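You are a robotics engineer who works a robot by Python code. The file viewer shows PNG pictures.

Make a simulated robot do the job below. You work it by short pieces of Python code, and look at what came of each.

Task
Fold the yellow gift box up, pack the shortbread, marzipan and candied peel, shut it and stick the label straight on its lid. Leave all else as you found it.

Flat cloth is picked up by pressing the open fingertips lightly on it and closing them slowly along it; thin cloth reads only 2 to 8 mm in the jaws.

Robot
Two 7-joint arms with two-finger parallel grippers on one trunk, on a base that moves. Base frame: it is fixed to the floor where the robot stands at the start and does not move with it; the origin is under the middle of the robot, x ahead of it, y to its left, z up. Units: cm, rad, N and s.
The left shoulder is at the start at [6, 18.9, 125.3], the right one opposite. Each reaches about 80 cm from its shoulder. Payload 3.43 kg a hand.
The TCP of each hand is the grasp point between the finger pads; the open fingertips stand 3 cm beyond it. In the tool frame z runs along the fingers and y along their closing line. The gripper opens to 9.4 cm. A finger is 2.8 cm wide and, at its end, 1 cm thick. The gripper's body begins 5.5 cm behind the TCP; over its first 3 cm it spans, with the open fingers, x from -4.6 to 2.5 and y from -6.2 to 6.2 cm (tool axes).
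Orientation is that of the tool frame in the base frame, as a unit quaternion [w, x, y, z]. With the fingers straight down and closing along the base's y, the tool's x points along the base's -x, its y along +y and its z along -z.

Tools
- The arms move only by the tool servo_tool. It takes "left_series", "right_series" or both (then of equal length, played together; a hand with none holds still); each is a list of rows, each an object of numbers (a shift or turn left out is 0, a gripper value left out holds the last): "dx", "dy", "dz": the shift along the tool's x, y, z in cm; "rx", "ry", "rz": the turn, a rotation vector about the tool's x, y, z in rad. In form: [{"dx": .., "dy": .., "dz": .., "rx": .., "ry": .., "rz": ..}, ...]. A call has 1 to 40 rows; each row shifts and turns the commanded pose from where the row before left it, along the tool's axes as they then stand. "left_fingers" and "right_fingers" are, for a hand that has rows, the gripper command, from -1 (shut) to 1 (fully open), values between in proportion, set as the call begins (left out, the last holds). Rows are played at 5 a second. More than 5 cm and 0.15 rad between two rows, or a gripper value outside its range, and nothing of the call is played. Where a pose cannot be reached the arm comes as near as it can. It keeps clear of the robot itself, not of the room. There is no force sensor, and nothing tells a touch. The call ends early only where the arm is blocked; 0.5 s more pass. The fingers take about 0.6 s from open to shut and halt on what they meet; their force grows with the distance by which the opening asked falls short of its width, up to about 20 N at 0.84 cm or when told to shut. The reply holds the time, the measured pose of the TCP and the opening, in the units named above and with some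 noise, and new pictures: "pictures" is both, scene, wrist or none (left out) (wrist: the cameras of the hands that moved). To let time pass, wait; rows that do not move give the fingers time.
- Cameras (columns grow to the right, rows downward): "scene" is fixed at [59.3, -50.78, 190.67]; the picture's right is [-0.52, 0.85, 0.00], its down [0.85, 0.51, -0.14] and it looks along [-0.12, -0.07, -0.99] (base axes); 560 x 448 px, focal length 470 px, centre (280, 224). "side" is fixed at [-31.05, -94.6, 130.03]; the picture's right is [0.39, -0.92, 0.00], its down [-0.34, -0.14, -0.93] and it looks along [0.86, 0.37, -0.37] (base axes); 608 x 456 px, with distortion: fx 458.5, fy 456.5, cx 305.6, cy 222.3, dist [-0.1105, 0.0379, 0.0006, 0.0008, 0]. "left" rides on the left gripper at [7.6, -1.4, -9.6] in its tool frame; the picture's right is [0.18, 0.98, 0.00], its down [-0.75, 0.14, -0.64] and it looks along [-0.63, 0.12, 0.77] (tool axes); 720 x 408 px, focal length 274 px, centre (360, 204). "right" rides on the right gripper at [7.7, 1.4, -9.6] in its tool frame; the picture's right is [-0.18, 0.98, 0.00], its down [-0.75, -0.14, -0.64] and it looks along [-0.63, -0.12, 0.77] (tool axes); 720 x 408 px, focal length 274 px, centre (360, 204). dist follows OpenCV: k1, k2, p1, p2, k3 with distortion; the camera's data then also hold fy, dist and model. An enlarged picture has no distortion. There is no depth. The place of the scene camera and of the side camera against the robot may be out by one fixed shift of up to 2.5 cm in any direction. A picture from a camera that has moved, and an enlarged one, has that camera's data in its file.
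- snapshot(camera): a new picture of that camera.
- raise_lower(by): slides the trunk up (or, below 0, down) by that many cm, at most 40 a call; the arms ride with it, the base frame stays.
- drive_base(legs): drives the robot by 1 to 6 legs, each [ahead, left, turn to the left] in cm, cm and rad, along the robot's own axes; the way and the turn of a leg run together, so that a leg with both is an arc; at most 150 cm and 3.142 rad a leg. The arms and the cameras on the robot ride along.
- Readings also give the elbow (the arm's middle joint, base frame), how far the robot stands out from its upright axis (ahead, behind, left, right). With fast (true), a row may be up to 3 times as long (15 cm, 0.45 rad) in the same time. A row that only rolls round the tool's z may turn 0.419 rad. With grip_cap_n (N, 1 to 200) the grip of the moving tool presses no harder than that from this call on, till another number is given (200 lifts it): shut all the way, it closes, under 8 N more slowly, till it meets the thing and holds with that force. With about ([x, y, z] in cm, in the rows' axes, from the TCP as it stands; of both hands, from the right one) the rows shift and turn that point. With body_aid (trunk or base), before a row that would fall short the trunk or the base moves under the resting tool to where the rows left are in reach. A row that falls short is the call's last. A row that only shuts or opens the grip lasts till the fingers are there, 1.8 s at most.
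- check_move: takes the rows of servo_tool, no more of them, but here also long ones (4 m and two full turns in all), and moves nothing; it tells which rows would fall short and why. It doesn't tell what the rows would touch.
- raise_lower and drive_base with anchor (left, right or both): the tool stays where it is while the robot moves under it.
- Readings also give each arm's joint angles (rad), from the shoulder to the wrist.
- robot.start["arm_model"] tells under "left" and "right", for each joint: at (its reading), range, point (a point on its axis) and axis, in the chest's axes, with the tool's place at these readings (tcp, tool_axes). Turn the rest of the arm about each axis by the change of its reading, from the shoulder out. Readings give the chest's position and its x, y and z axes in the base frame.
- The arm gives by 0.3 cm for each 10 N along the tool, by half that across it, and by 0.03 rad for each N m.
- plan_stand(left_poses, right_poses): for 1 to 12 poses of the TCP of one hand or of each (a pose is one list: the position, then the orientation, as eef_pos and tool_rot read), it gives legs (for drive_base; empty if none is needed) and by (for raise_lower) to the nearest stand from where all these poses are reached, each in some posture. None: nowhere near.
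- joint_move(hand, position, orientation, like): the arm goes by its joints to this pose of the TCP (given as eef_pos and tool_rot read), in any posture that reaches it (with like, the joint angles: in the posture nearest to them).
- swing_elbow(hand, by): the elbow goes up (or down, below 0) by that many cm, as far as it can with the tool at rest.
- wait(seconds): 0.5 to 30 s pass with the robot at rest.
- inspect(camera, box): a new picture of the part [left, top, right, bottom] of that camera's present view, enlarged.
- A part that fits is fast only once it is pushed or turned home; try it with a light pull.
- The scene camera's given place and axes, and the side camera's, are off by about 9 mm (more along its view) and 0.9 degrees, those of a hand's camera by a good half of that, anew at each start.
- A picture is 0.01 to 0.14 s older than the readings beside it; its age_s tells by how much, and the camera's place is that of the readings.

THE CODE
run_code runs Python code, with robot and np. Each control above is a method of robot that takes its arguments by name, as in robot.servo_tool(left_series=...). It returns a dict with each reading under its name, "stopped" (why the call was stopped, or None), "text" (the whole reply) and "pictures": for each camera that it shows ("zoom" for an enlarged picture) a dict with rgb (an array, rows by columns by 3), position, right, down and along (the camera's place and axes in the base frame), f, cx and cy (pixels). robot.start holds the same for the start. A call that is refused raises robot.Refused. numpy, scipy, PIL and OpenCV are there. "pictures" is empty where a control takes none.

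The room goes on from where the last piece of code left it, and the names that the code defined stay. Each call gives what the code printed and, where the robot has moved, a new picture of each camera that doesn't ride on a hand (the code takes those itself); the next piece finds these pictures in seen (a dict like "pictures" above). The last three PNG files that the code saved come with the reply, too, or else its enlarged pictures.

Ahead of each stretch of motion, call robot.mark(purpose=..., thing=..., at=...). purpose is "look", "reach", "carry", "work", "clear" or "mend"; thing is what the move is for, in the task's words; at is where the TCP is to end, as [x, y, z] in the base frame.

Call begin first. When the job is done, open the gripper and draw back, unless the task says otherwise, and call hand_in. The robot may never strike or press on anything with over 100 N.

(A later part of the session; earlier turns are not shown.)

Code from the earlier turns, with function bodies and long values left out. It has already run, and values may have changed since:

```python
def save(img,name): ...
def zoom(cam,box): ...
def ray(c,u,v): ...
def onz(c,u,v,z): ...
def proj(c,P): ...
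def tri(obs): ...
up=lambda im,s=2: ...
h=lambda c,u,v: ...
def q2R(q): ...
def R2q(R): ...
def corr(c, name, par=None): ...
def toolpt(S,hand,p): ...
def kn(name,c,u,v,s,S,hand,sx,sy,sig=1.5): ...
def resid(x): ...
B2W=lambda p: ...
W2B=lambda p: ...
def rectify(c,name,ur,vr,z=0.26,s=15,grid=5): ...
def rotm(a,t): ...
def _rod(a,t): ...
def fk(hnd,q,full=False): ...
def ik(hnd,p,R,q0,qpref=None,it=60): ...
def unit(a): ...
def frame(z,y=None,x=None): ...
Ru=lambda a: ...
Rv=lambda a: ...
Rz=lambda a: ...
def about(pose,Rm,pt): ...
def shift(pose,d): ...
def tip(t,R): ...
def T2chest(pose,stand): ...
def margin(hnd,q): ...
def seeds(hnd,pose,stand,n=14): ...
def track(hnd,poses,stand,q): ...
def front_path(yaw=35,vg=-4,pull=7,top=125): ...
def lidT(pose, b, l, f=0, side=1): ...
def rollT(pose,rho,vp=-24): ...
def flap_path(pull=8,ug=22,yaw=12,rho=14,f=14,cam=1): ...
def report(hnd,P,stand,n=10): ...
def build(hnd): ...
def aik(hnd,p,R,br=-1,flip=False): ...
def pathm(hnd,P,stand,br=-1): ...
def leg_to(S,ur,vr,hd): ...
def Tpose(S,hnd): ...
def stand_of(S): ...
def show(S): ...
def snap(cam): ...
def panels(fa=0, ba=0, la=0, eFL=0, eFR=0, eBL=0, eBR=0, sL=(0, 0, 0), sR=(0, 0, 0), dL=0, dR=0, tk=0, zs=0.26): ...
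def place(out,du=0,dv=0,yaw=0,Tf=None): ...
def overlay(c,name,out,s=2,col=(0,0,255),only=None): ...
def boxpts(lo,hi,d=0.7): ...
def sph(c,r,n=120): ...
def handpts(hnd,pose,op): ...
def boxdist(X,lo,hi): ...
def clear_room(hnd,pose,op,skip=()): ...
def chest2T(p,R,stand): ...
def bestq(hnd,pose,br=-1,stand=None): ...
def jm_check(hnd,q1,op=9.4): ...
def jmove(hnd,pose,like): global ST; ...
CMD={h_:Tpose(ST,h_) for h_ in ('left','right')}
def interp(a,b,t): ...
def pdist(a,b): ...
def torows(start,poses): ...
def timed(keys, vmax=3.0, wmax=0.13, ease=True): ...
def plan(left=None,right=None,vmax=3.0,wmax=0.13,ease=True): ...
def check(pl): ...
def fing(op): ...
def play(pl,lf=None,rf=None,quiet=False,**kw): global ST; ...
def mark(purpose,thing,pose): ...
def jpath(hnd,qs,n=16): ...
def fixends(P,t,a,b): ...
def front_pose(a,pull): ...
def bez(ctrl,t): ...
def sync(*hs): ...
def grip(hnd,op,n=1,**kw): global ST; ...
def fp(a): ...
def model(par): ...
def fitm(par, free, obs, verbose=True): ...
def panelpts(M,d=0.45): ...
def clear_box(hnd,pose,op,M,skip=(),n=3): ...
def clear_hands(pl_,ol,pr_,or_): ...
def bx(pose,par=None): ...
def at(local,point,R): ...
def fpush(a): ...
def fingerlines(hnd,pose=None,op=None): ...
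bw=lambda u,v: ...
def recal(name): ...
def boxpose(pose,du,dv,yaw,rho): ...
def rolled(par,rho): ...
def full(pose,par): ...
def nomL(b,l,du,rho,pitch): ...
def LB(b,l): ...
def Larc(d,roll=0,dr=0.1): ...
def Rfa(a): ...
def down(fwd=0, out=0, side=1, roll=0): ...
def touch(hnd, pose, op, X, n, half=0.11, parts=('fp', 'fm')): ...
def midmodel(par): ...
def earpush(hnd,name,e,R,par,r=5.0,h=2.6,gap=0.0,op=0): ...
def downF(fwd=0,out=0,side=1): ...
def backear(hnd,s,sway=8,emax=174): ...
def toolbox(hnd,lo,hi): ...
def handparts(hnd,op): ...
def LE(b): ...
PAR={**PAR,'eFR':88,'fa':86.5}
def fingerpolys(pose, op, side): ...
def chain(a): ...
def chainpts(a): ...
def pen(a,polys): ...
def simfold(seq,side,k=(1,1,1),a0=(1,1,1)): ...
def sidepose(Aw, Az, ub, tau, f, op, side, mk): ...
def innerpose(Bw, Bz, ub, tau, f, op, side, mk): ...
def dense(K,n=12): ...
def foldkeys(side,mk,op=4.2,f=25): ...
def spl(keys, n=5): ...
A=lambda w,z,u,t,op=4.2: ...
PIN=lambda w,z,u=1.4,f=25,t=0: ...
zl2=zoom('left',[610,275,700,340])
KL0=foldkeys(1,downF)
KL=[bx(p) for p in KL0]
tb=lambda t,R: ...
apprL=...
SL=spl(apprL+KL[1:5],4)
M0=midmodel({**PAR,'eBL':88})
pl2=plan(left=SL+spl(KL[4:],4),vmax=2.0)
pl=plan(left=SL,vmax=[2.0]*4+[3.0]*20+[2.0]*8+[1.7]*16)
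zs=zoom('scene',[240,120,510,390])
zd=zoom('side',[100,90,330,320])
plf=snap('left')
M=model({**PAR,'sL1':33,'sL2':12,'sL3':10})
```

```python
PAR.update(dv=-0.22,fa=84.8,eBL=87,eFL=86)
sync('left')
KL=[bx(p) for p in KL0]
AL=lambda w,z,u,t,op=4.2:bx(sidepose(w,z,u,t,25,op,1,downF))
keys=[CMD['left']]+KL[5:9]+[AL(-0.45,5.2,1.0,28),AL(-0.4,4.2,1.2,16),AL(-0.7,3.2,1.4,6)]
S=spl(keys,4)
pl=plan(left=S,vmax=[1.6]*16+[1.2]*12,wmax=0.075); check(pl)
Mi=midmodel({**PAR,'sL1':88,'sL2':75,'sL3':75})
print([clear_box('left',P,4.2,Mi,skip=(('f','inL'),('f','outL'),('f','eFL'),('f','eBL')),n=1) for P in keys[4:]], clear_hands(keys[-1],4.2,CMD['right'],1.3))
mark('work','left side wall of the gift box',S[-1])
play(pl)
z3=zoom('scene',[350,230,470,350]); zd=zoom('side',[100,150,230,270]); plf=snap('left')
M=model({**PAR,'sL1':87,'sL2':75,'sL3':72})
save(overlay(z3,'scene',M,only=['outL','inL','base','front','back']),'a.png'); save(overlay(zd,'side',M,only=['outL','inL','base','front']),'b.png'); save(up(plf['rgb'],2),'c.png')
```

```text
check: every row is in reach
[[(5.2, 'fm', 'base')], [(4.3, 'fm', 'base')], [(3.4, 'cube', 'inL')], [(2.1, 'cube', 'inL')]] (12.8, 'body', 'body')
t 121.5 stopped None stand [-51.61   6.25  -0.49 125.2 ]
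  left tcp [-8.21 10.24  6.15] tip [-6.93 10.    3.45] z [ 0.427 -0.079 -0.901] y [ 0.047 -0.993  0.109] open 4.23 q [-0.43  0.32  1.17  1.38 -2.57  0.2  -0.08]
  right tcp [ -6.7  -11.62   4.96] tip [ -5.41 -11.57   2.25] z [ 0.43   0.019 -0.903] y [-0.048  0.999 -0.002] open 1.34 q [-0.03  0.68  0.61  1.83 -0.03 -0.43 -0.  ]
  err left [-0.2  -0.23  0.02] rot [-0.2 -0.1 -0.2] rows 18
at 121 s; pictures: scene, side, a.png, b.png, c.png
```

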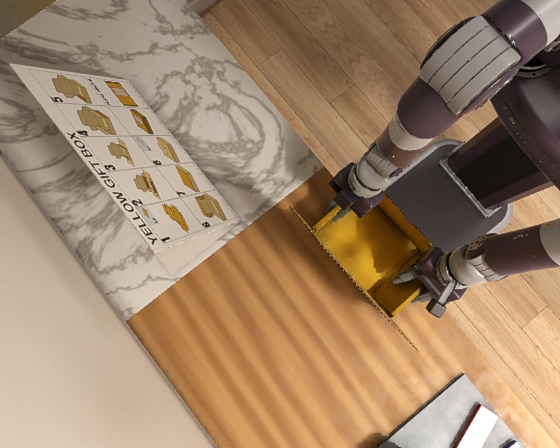

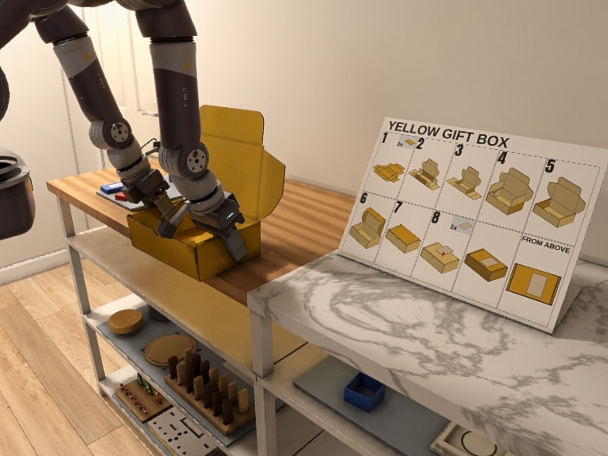

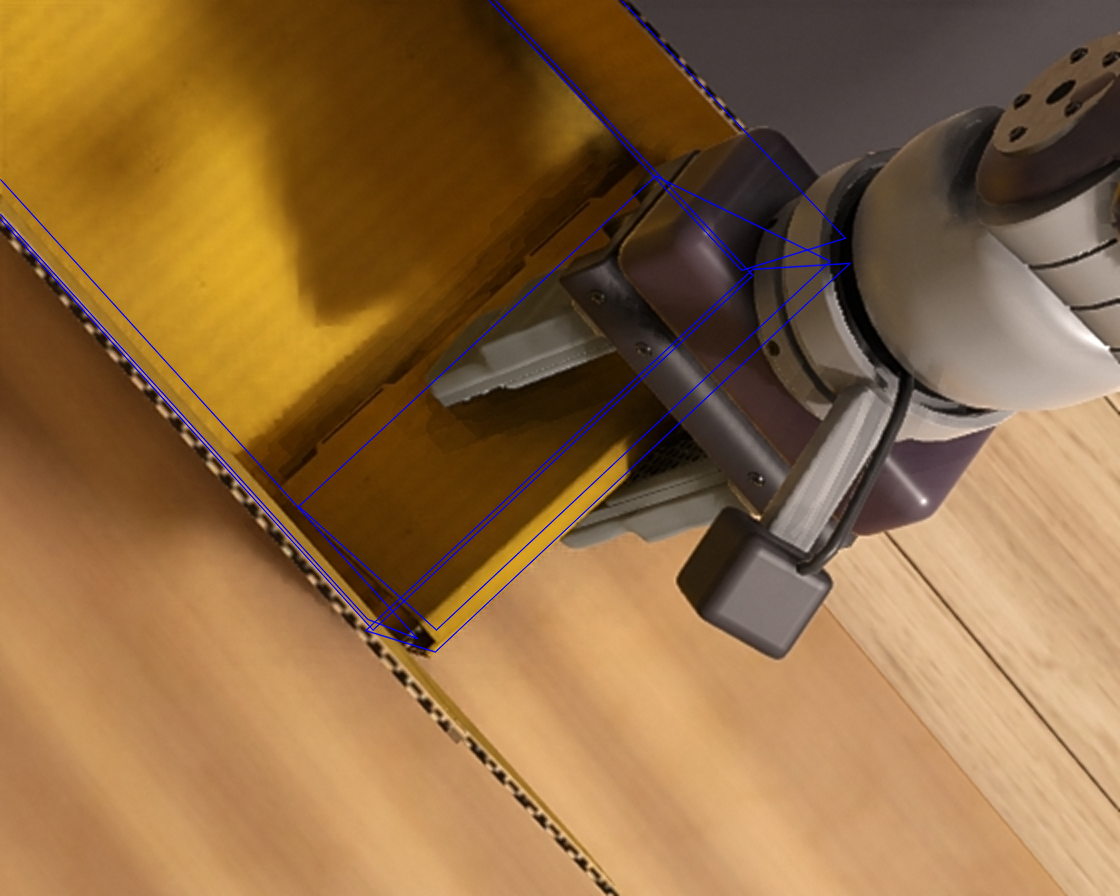

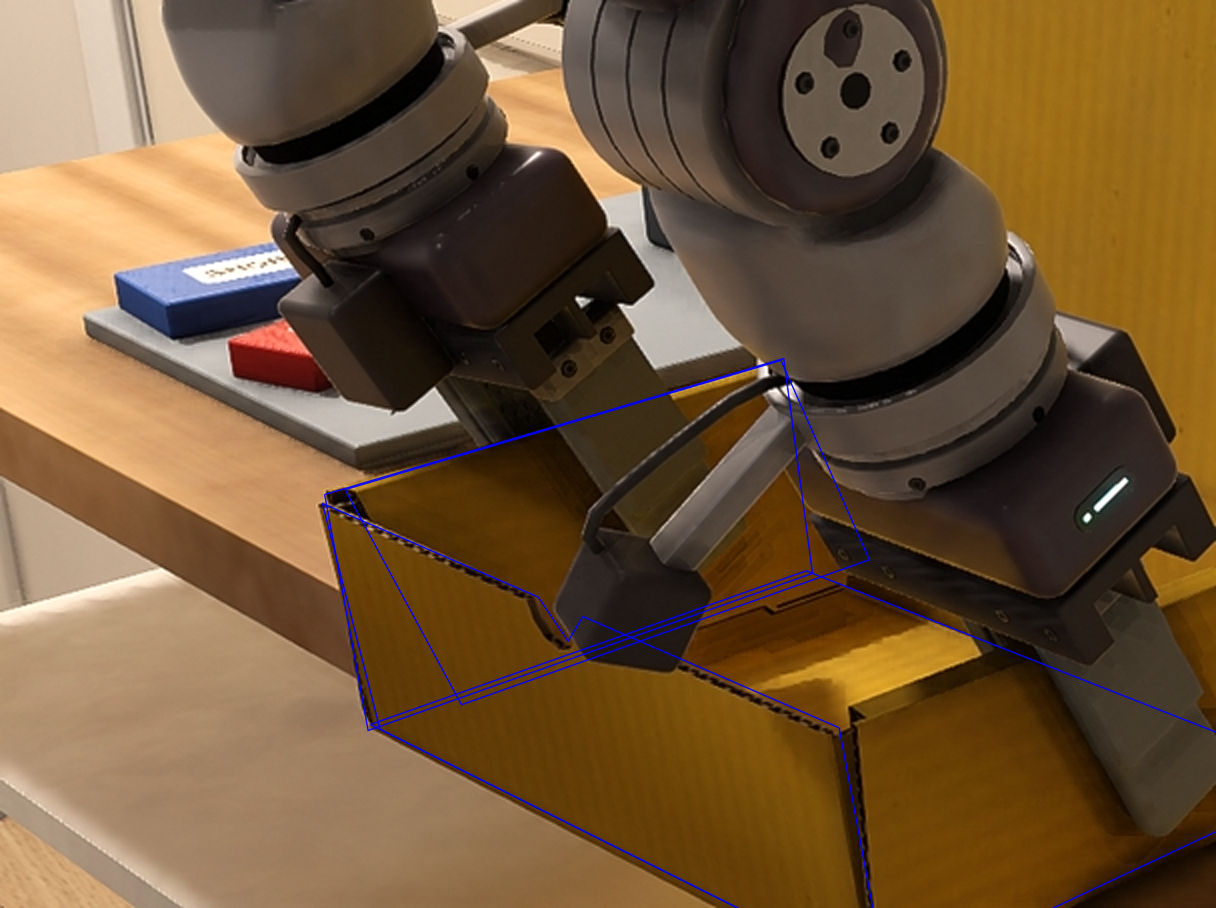

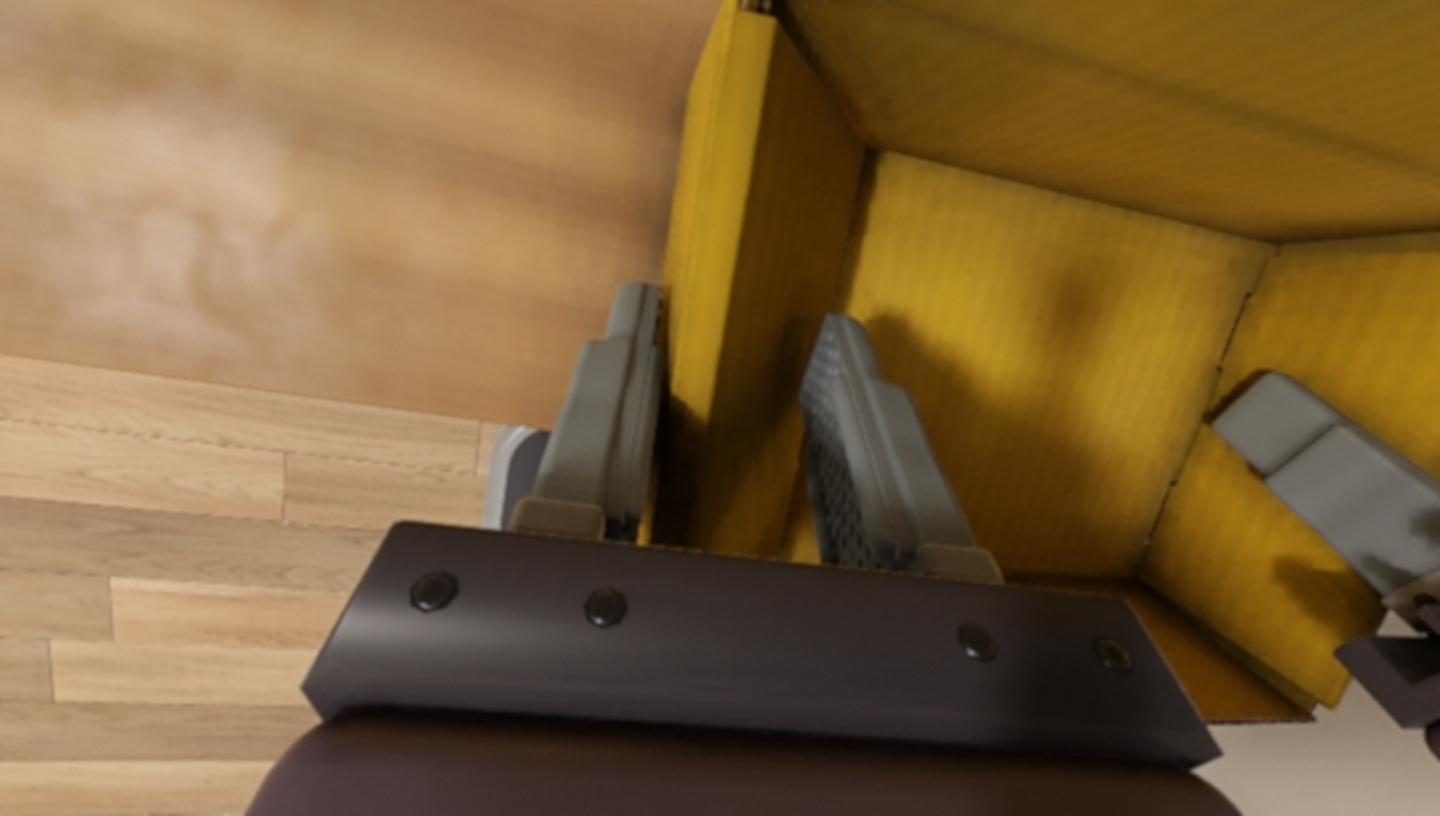

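```python
PAR.update(dv=-0.3)
sync('left')
PL=lambda w,z,u=1.3,f=25,t=0:bx(tip([u,(11.8-w),z],downF(f,t,1)))
pl={'left':[PL(0.95,2.7,t=5.5),PL(0.6,2.35,t=5),PL(0.6,2.45,t=5),PL(0.6,2.55,t=5),PL(0.5,2.6,t=2.5),PL(0.36,2.6,t=0),PL(0.22,2.6,t=-2.5),PL(0.08,2.6,t=-5),PL(0.08,2.6,t=-5)]}
check(pl)
mark('work','left inner wall of the gift box',pl['left'][-1])
play(pl,lf=0)
z3=zoom('scene',[375,265,445,335]); zd=zoom('side',[150,195,205,250]); plf=zoom('left',[280,20,480,280])
save(up(z3['rgb'],2),'a.png'); save(up(zd['rgb'],2),'b.png'); save(up(plf['rgb'],2),'c.png')
```

```text
check: every row is in reach
t 123.5 stopped None stand [-51.73   6.27  -0.5  125.04]
  left tcp [-8.04 10.61  5.9 ] tip [-6.77 10.8   3.19] z [ 0.423  0.066 -0.904] y [ 0.046 -0.998 -0.051] open 2.49 q [-0.49  0.55  0.81  1.6  -2.16  0.31 -0.48]
  right tcp [ -6.84 -11.67   4.77] tip [ -5.54 -11.61   2.06] z [ 0.431  0.021 -0.902] y [-0.047  0.999  0.   ] open 1.34 q [-0.03  0.69  0.61  1.83 -0.02 -0.43 -0.  ]
  err left [ 0.11 -0.56  0.59] rot [-2.  -0.3 -0.4] rows 9
at 123 s; pictures: scene, side, a.png, b.png, c.png
```

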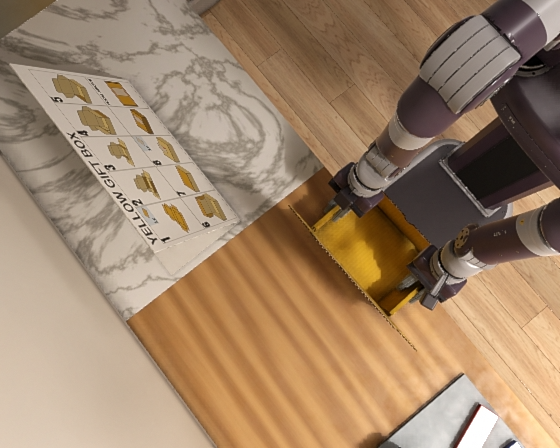

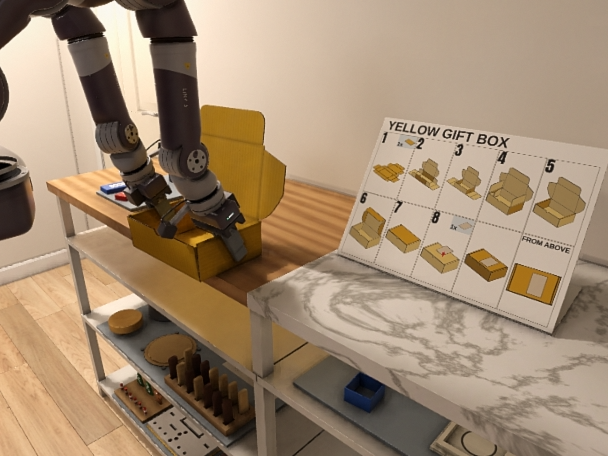

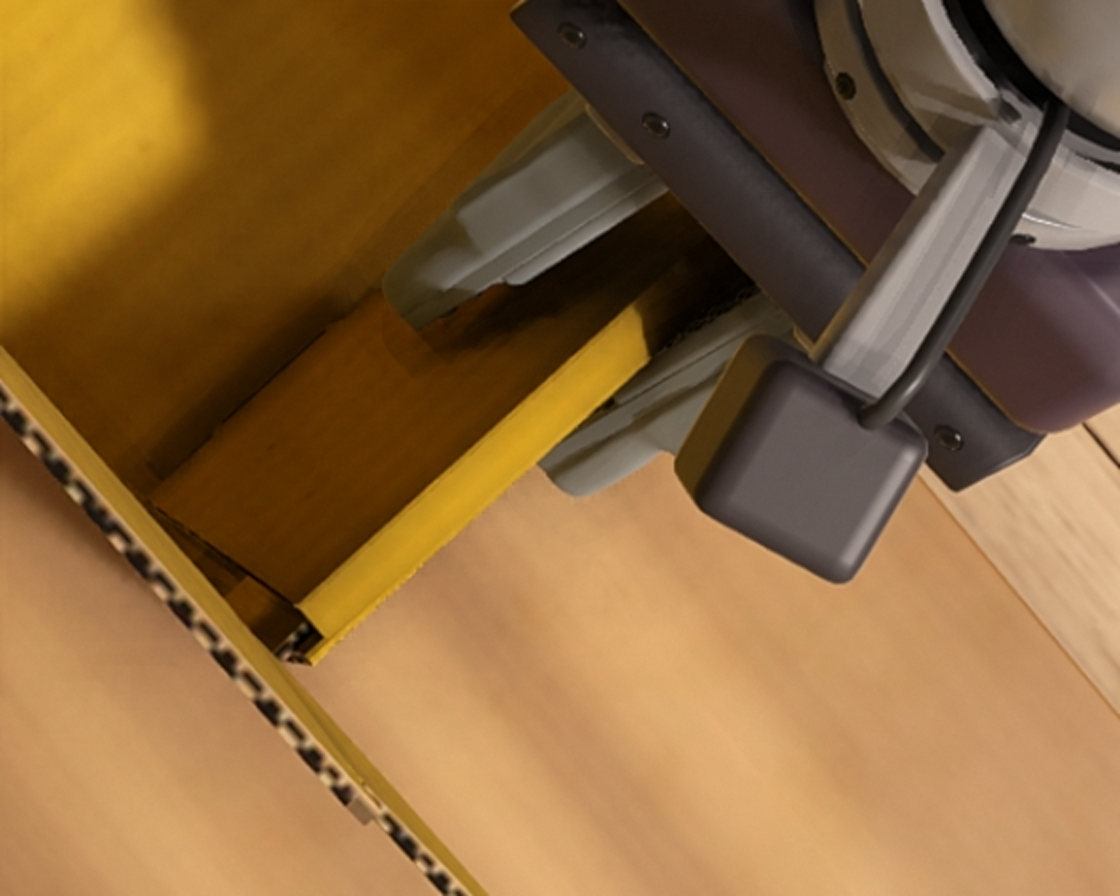

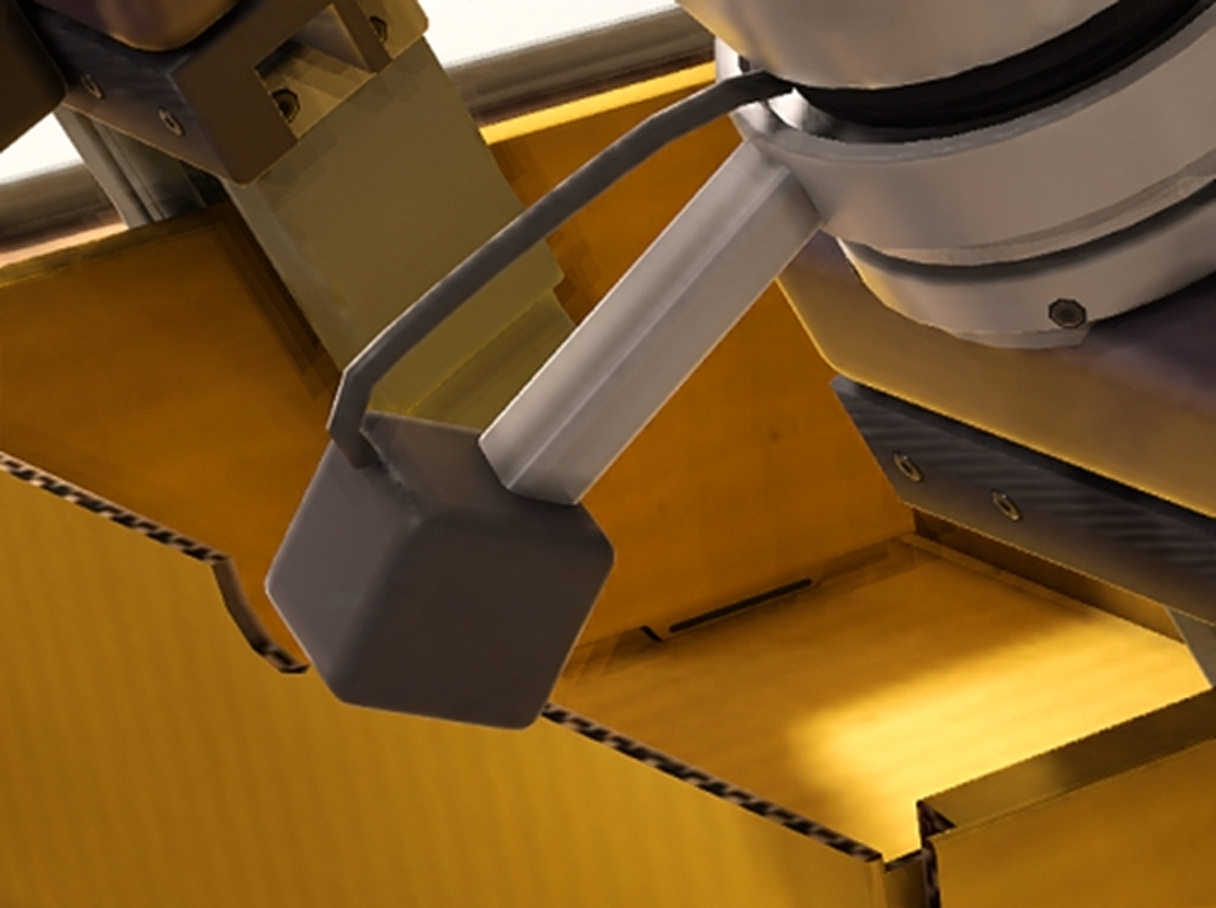

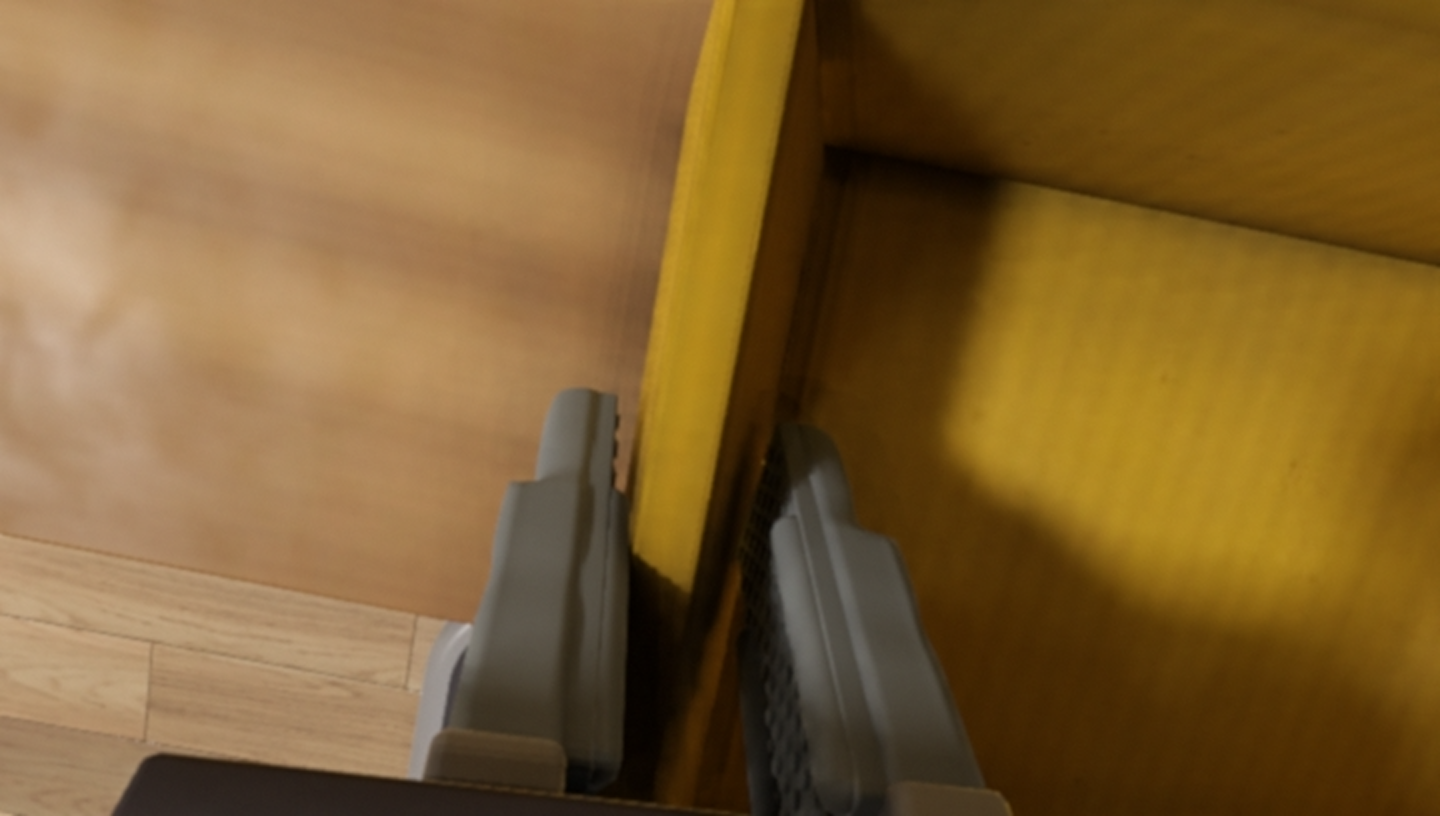

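```python
pl={'left':[PL(0.5,3.1,t=-2),PL(0.6,3.3,t=1.5),PL(0.62,3.4,t=4.5),PL(0.62,3.4,t=7),PL(0.62,3.4,t=7)]}
check(pl)
mark('work','left inner wall of the gift box',pl['left'][-1])
play(pl,lf=0)
z3=zoom('scene',[375,265,445,335]); zd=zoom('side',[150,195,205,250]); plf=zoom('left',[280,20,480,280])
save(up(z3['rgb'],2),'a.png'); save(up(zd['rgb'],2),'b.png'); save(up(plf['rgb'],2),'c.png')
```

```text
check: every row is in reach
t 124.5 stopped None stand [-51.68   6.29  -0.51 125.06]
  left tcp [-8.29 11.15  6.05] tip [-7.01 10.97  3.34] z [ 0.425 -0.063 -0.903] y [ 0.051 -0.994  0.093] open 1.49 q [-0.4   0.31  1.18  1.38 -2.56  0.21 -0.11]
  right tcp [ -6.75 -11.75   4.88] tip [ -5.45 -11.69   2.17] z [ 0.432  0.017 -0.902] y [-0.048  0.999 -0.004] open 1.34 q [-0.03  0.69  0.61  1.83 -0.02 -0.42 -0.01]
  err left [-0.14 -0.04 -0.05] rot [ 1.7 -0.  -0. ] rows 5
at 125 s; pictures: scene, side, a.png, b.png, c.png
```

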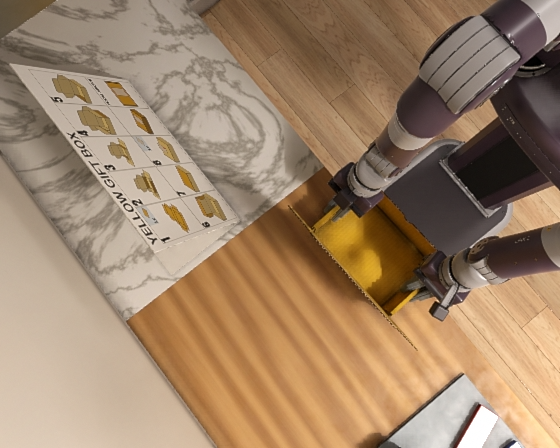

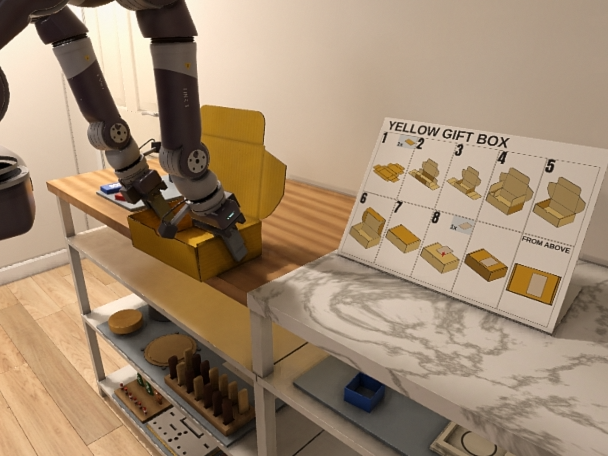

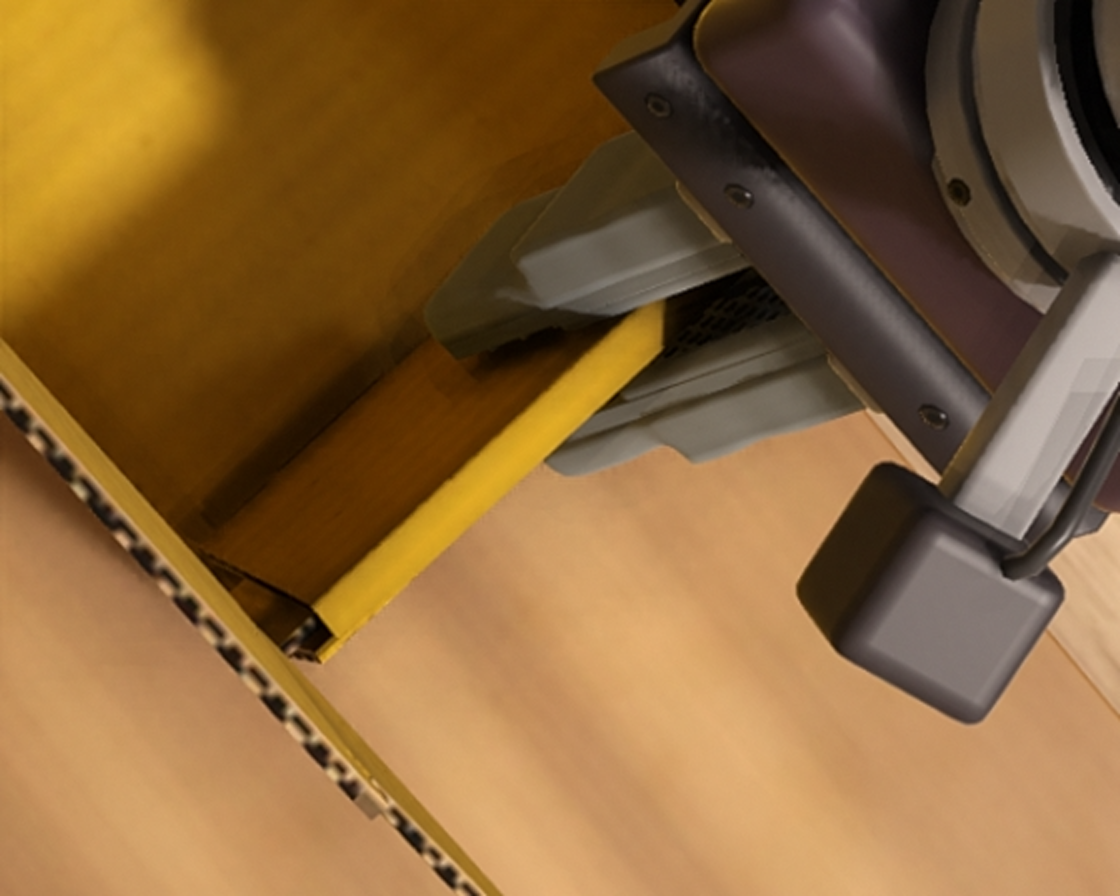

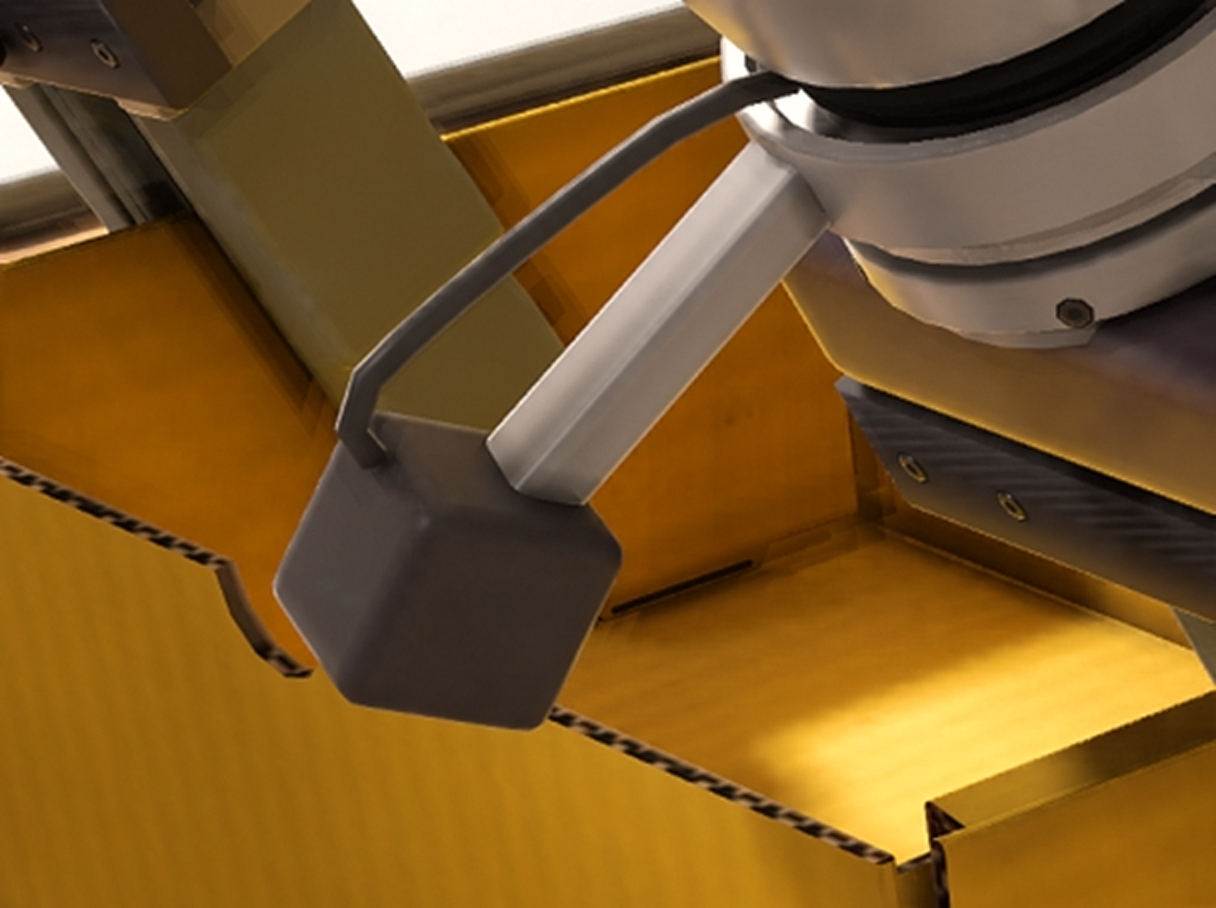

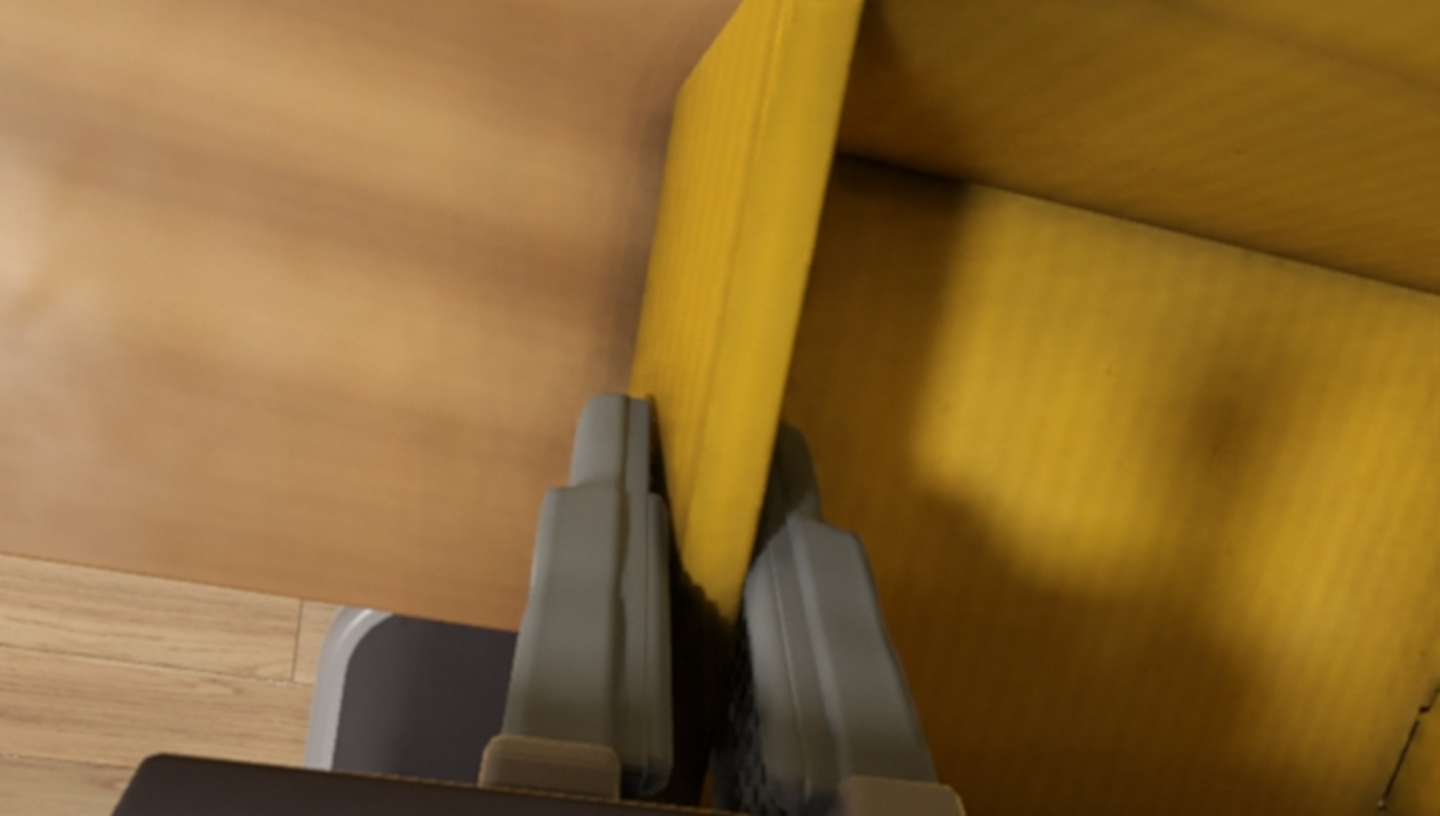

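```python
pl={'left':[PL(0.53,3.45,t=4),PL(0.4,3.5,t=1),PL(0.26,3.5,t=-2),PL(0.12,3.5,t=-5),PL(0.0,3.5,t=-7.5),PL(0.0,3.5,t=-7.5)]}
check(pl)
mark('work','left inner wall of the gift box',pl['left'][-1])
play(pl)
z3=zoom('scene',[375,265,445,335]); zd=zoom('side',[150,195,205,250]); plf=zoom('left',[280,20,480,280])
save(up(z3['rgb'],2),'a.png'); save(up(zd['rgb'],2),'b.png'); save(up(plf['rgb'],2),'c.png')
```

```text
check: every row is in reach
t 126.0 stopped None stand [-51.69   6.3   -0.49 125.11]
  left tcp [-8.19 11.33  6.26] tip [-6.94 11.69  3.56] z [ 0.417  0.123 -0.9  ] y [ 0.05  -0.992 -0.112] open 1.49 q [-0.51  0.61  0.69  1.67 -2.01  0.35 -0.62]
  right tcp [ -6.73 -11.71   4.88] tip [ -5.44 -11.64   2.17] z [ 0.431  0.023 -0.902] y [-0.049  0.999  0.002] open 1.34 q [-0.02  0.69  0.61  1.83 -0.04 -0.43  0.  ]
  err left [-0.05  0.2   0.06] rot [-1.1 -0.3 -0.1] rows 6
at 126 s; pictures: scene, side, a.png, b.png, c.png
```

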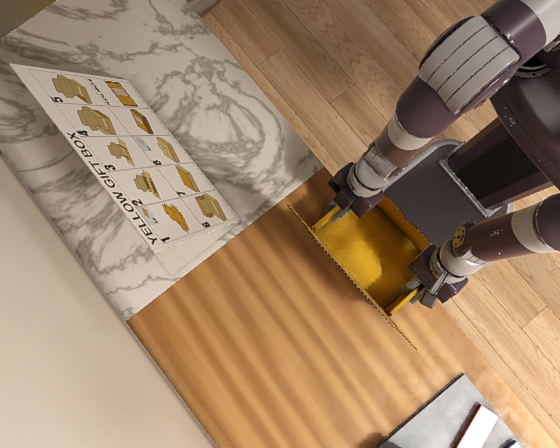

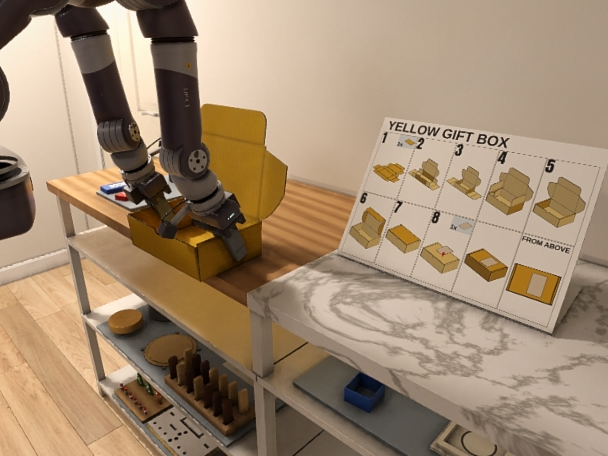

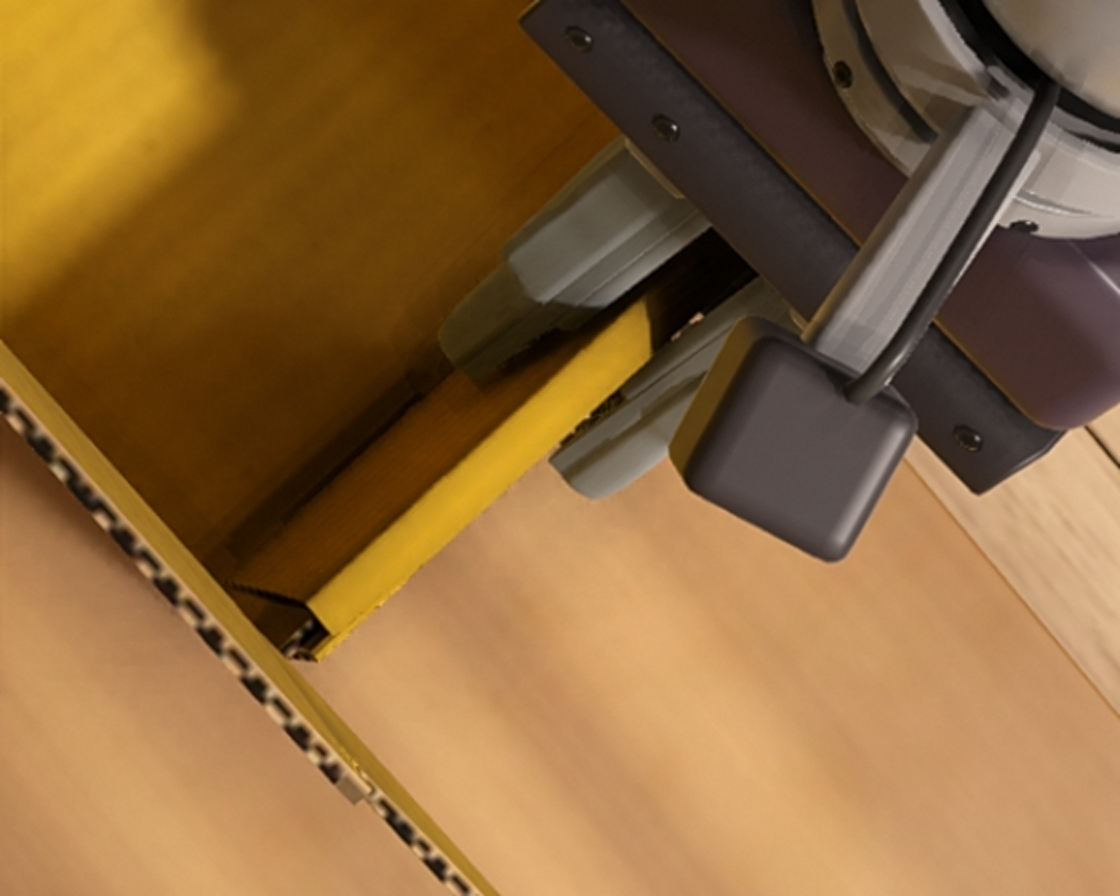

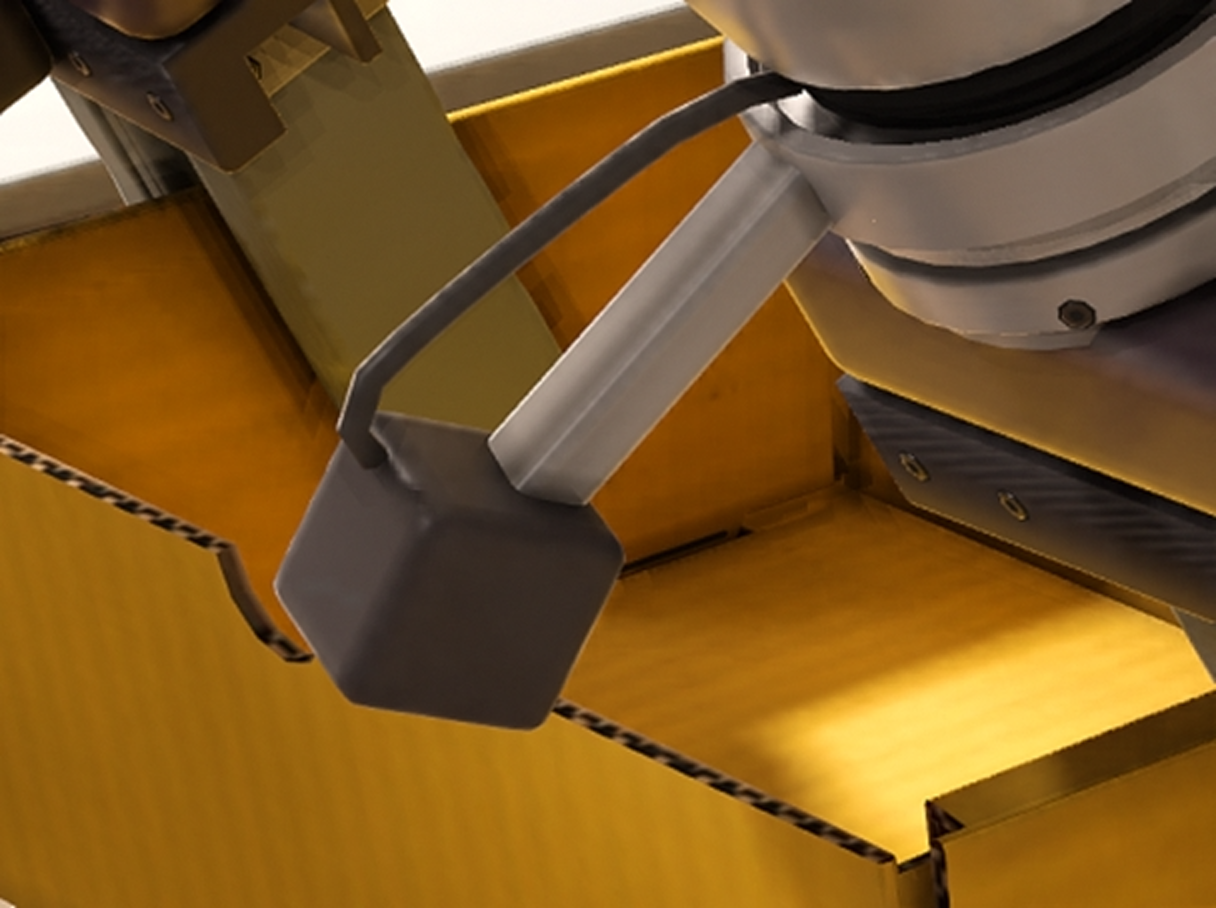

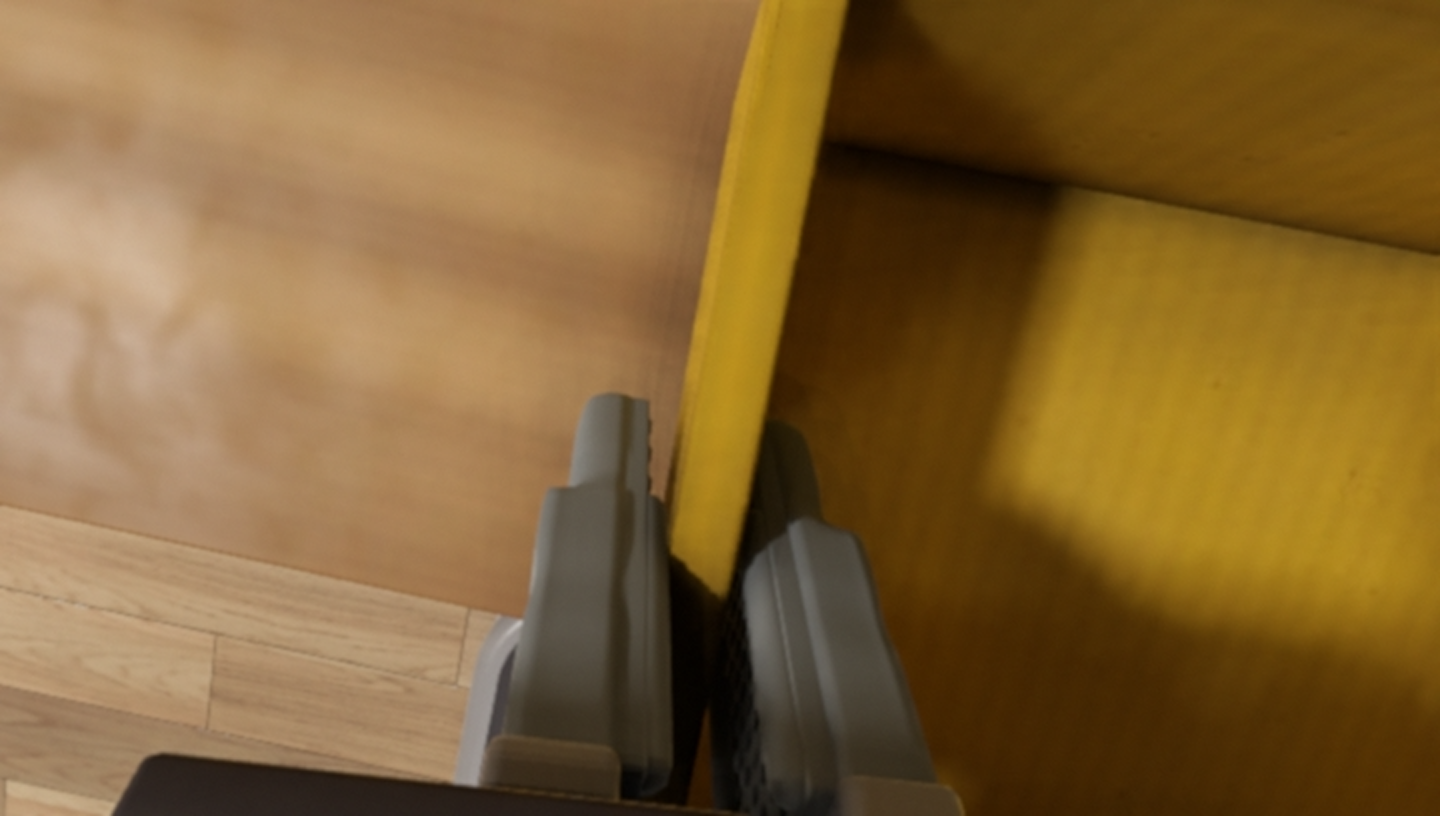

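```python
pl={'left':[PL(0.02,3.1,t=-7.5),PL(0.02,2.7,t=-8),PL(-0.05,2.35,t=-10),PL(-0.12,2.1,t=-12),PL(-0.18,2.0,t=-13.5),PL(-0.18,2.0,t=-13.5)]}
check(pl); print(clear_hands(pl['left'][-1],1.9,CMD['right'],1.3))
mark('work','left inner wall of the gift box',pl['left'][-1])
play(pl)
z3=zoom('scene',[375,265,445,335]); zd=zoom('side',[170,215,200,240]); plf=snap('left')
save(up(z3['rgb'],2),'a.png'); save(up(zd['rgb'],2),'b.png'); save(up(plf['rgb'],2),'c.png')
```

```text
check: every row is in reach
(8.2, 'wrist', 'wrist')
t 127.4 stopped None stand [-51.94   6.37  -0.49 125.06]
  left tcp [-8.14 11.15  5.63] tip [-6.92 11.8   2.96] z [ 0.405  0.216 -0.889] y [ 0.05  -0.975 -0.214] open 2.07 q [-0.56  0.75  0.53  1.71 -1.77  0.42 -0.84]
  right tcp [ -6.64 -11.63   4.82] tip [ -5.34 -11.59   2.12] z [ 0.432  0.013 -0.902] y [-0.045  0.999 -0.007] open 1.34 q [-0.03  0.69  0.61  1.82 -0.02 -0.42 -0.01]
  err left [-0.02  0.12  0.97] rot [-1.1 -0.2 -0.1] rows 6
at 127 s; pictures: scene, side, a.png, b.png, c.png
```

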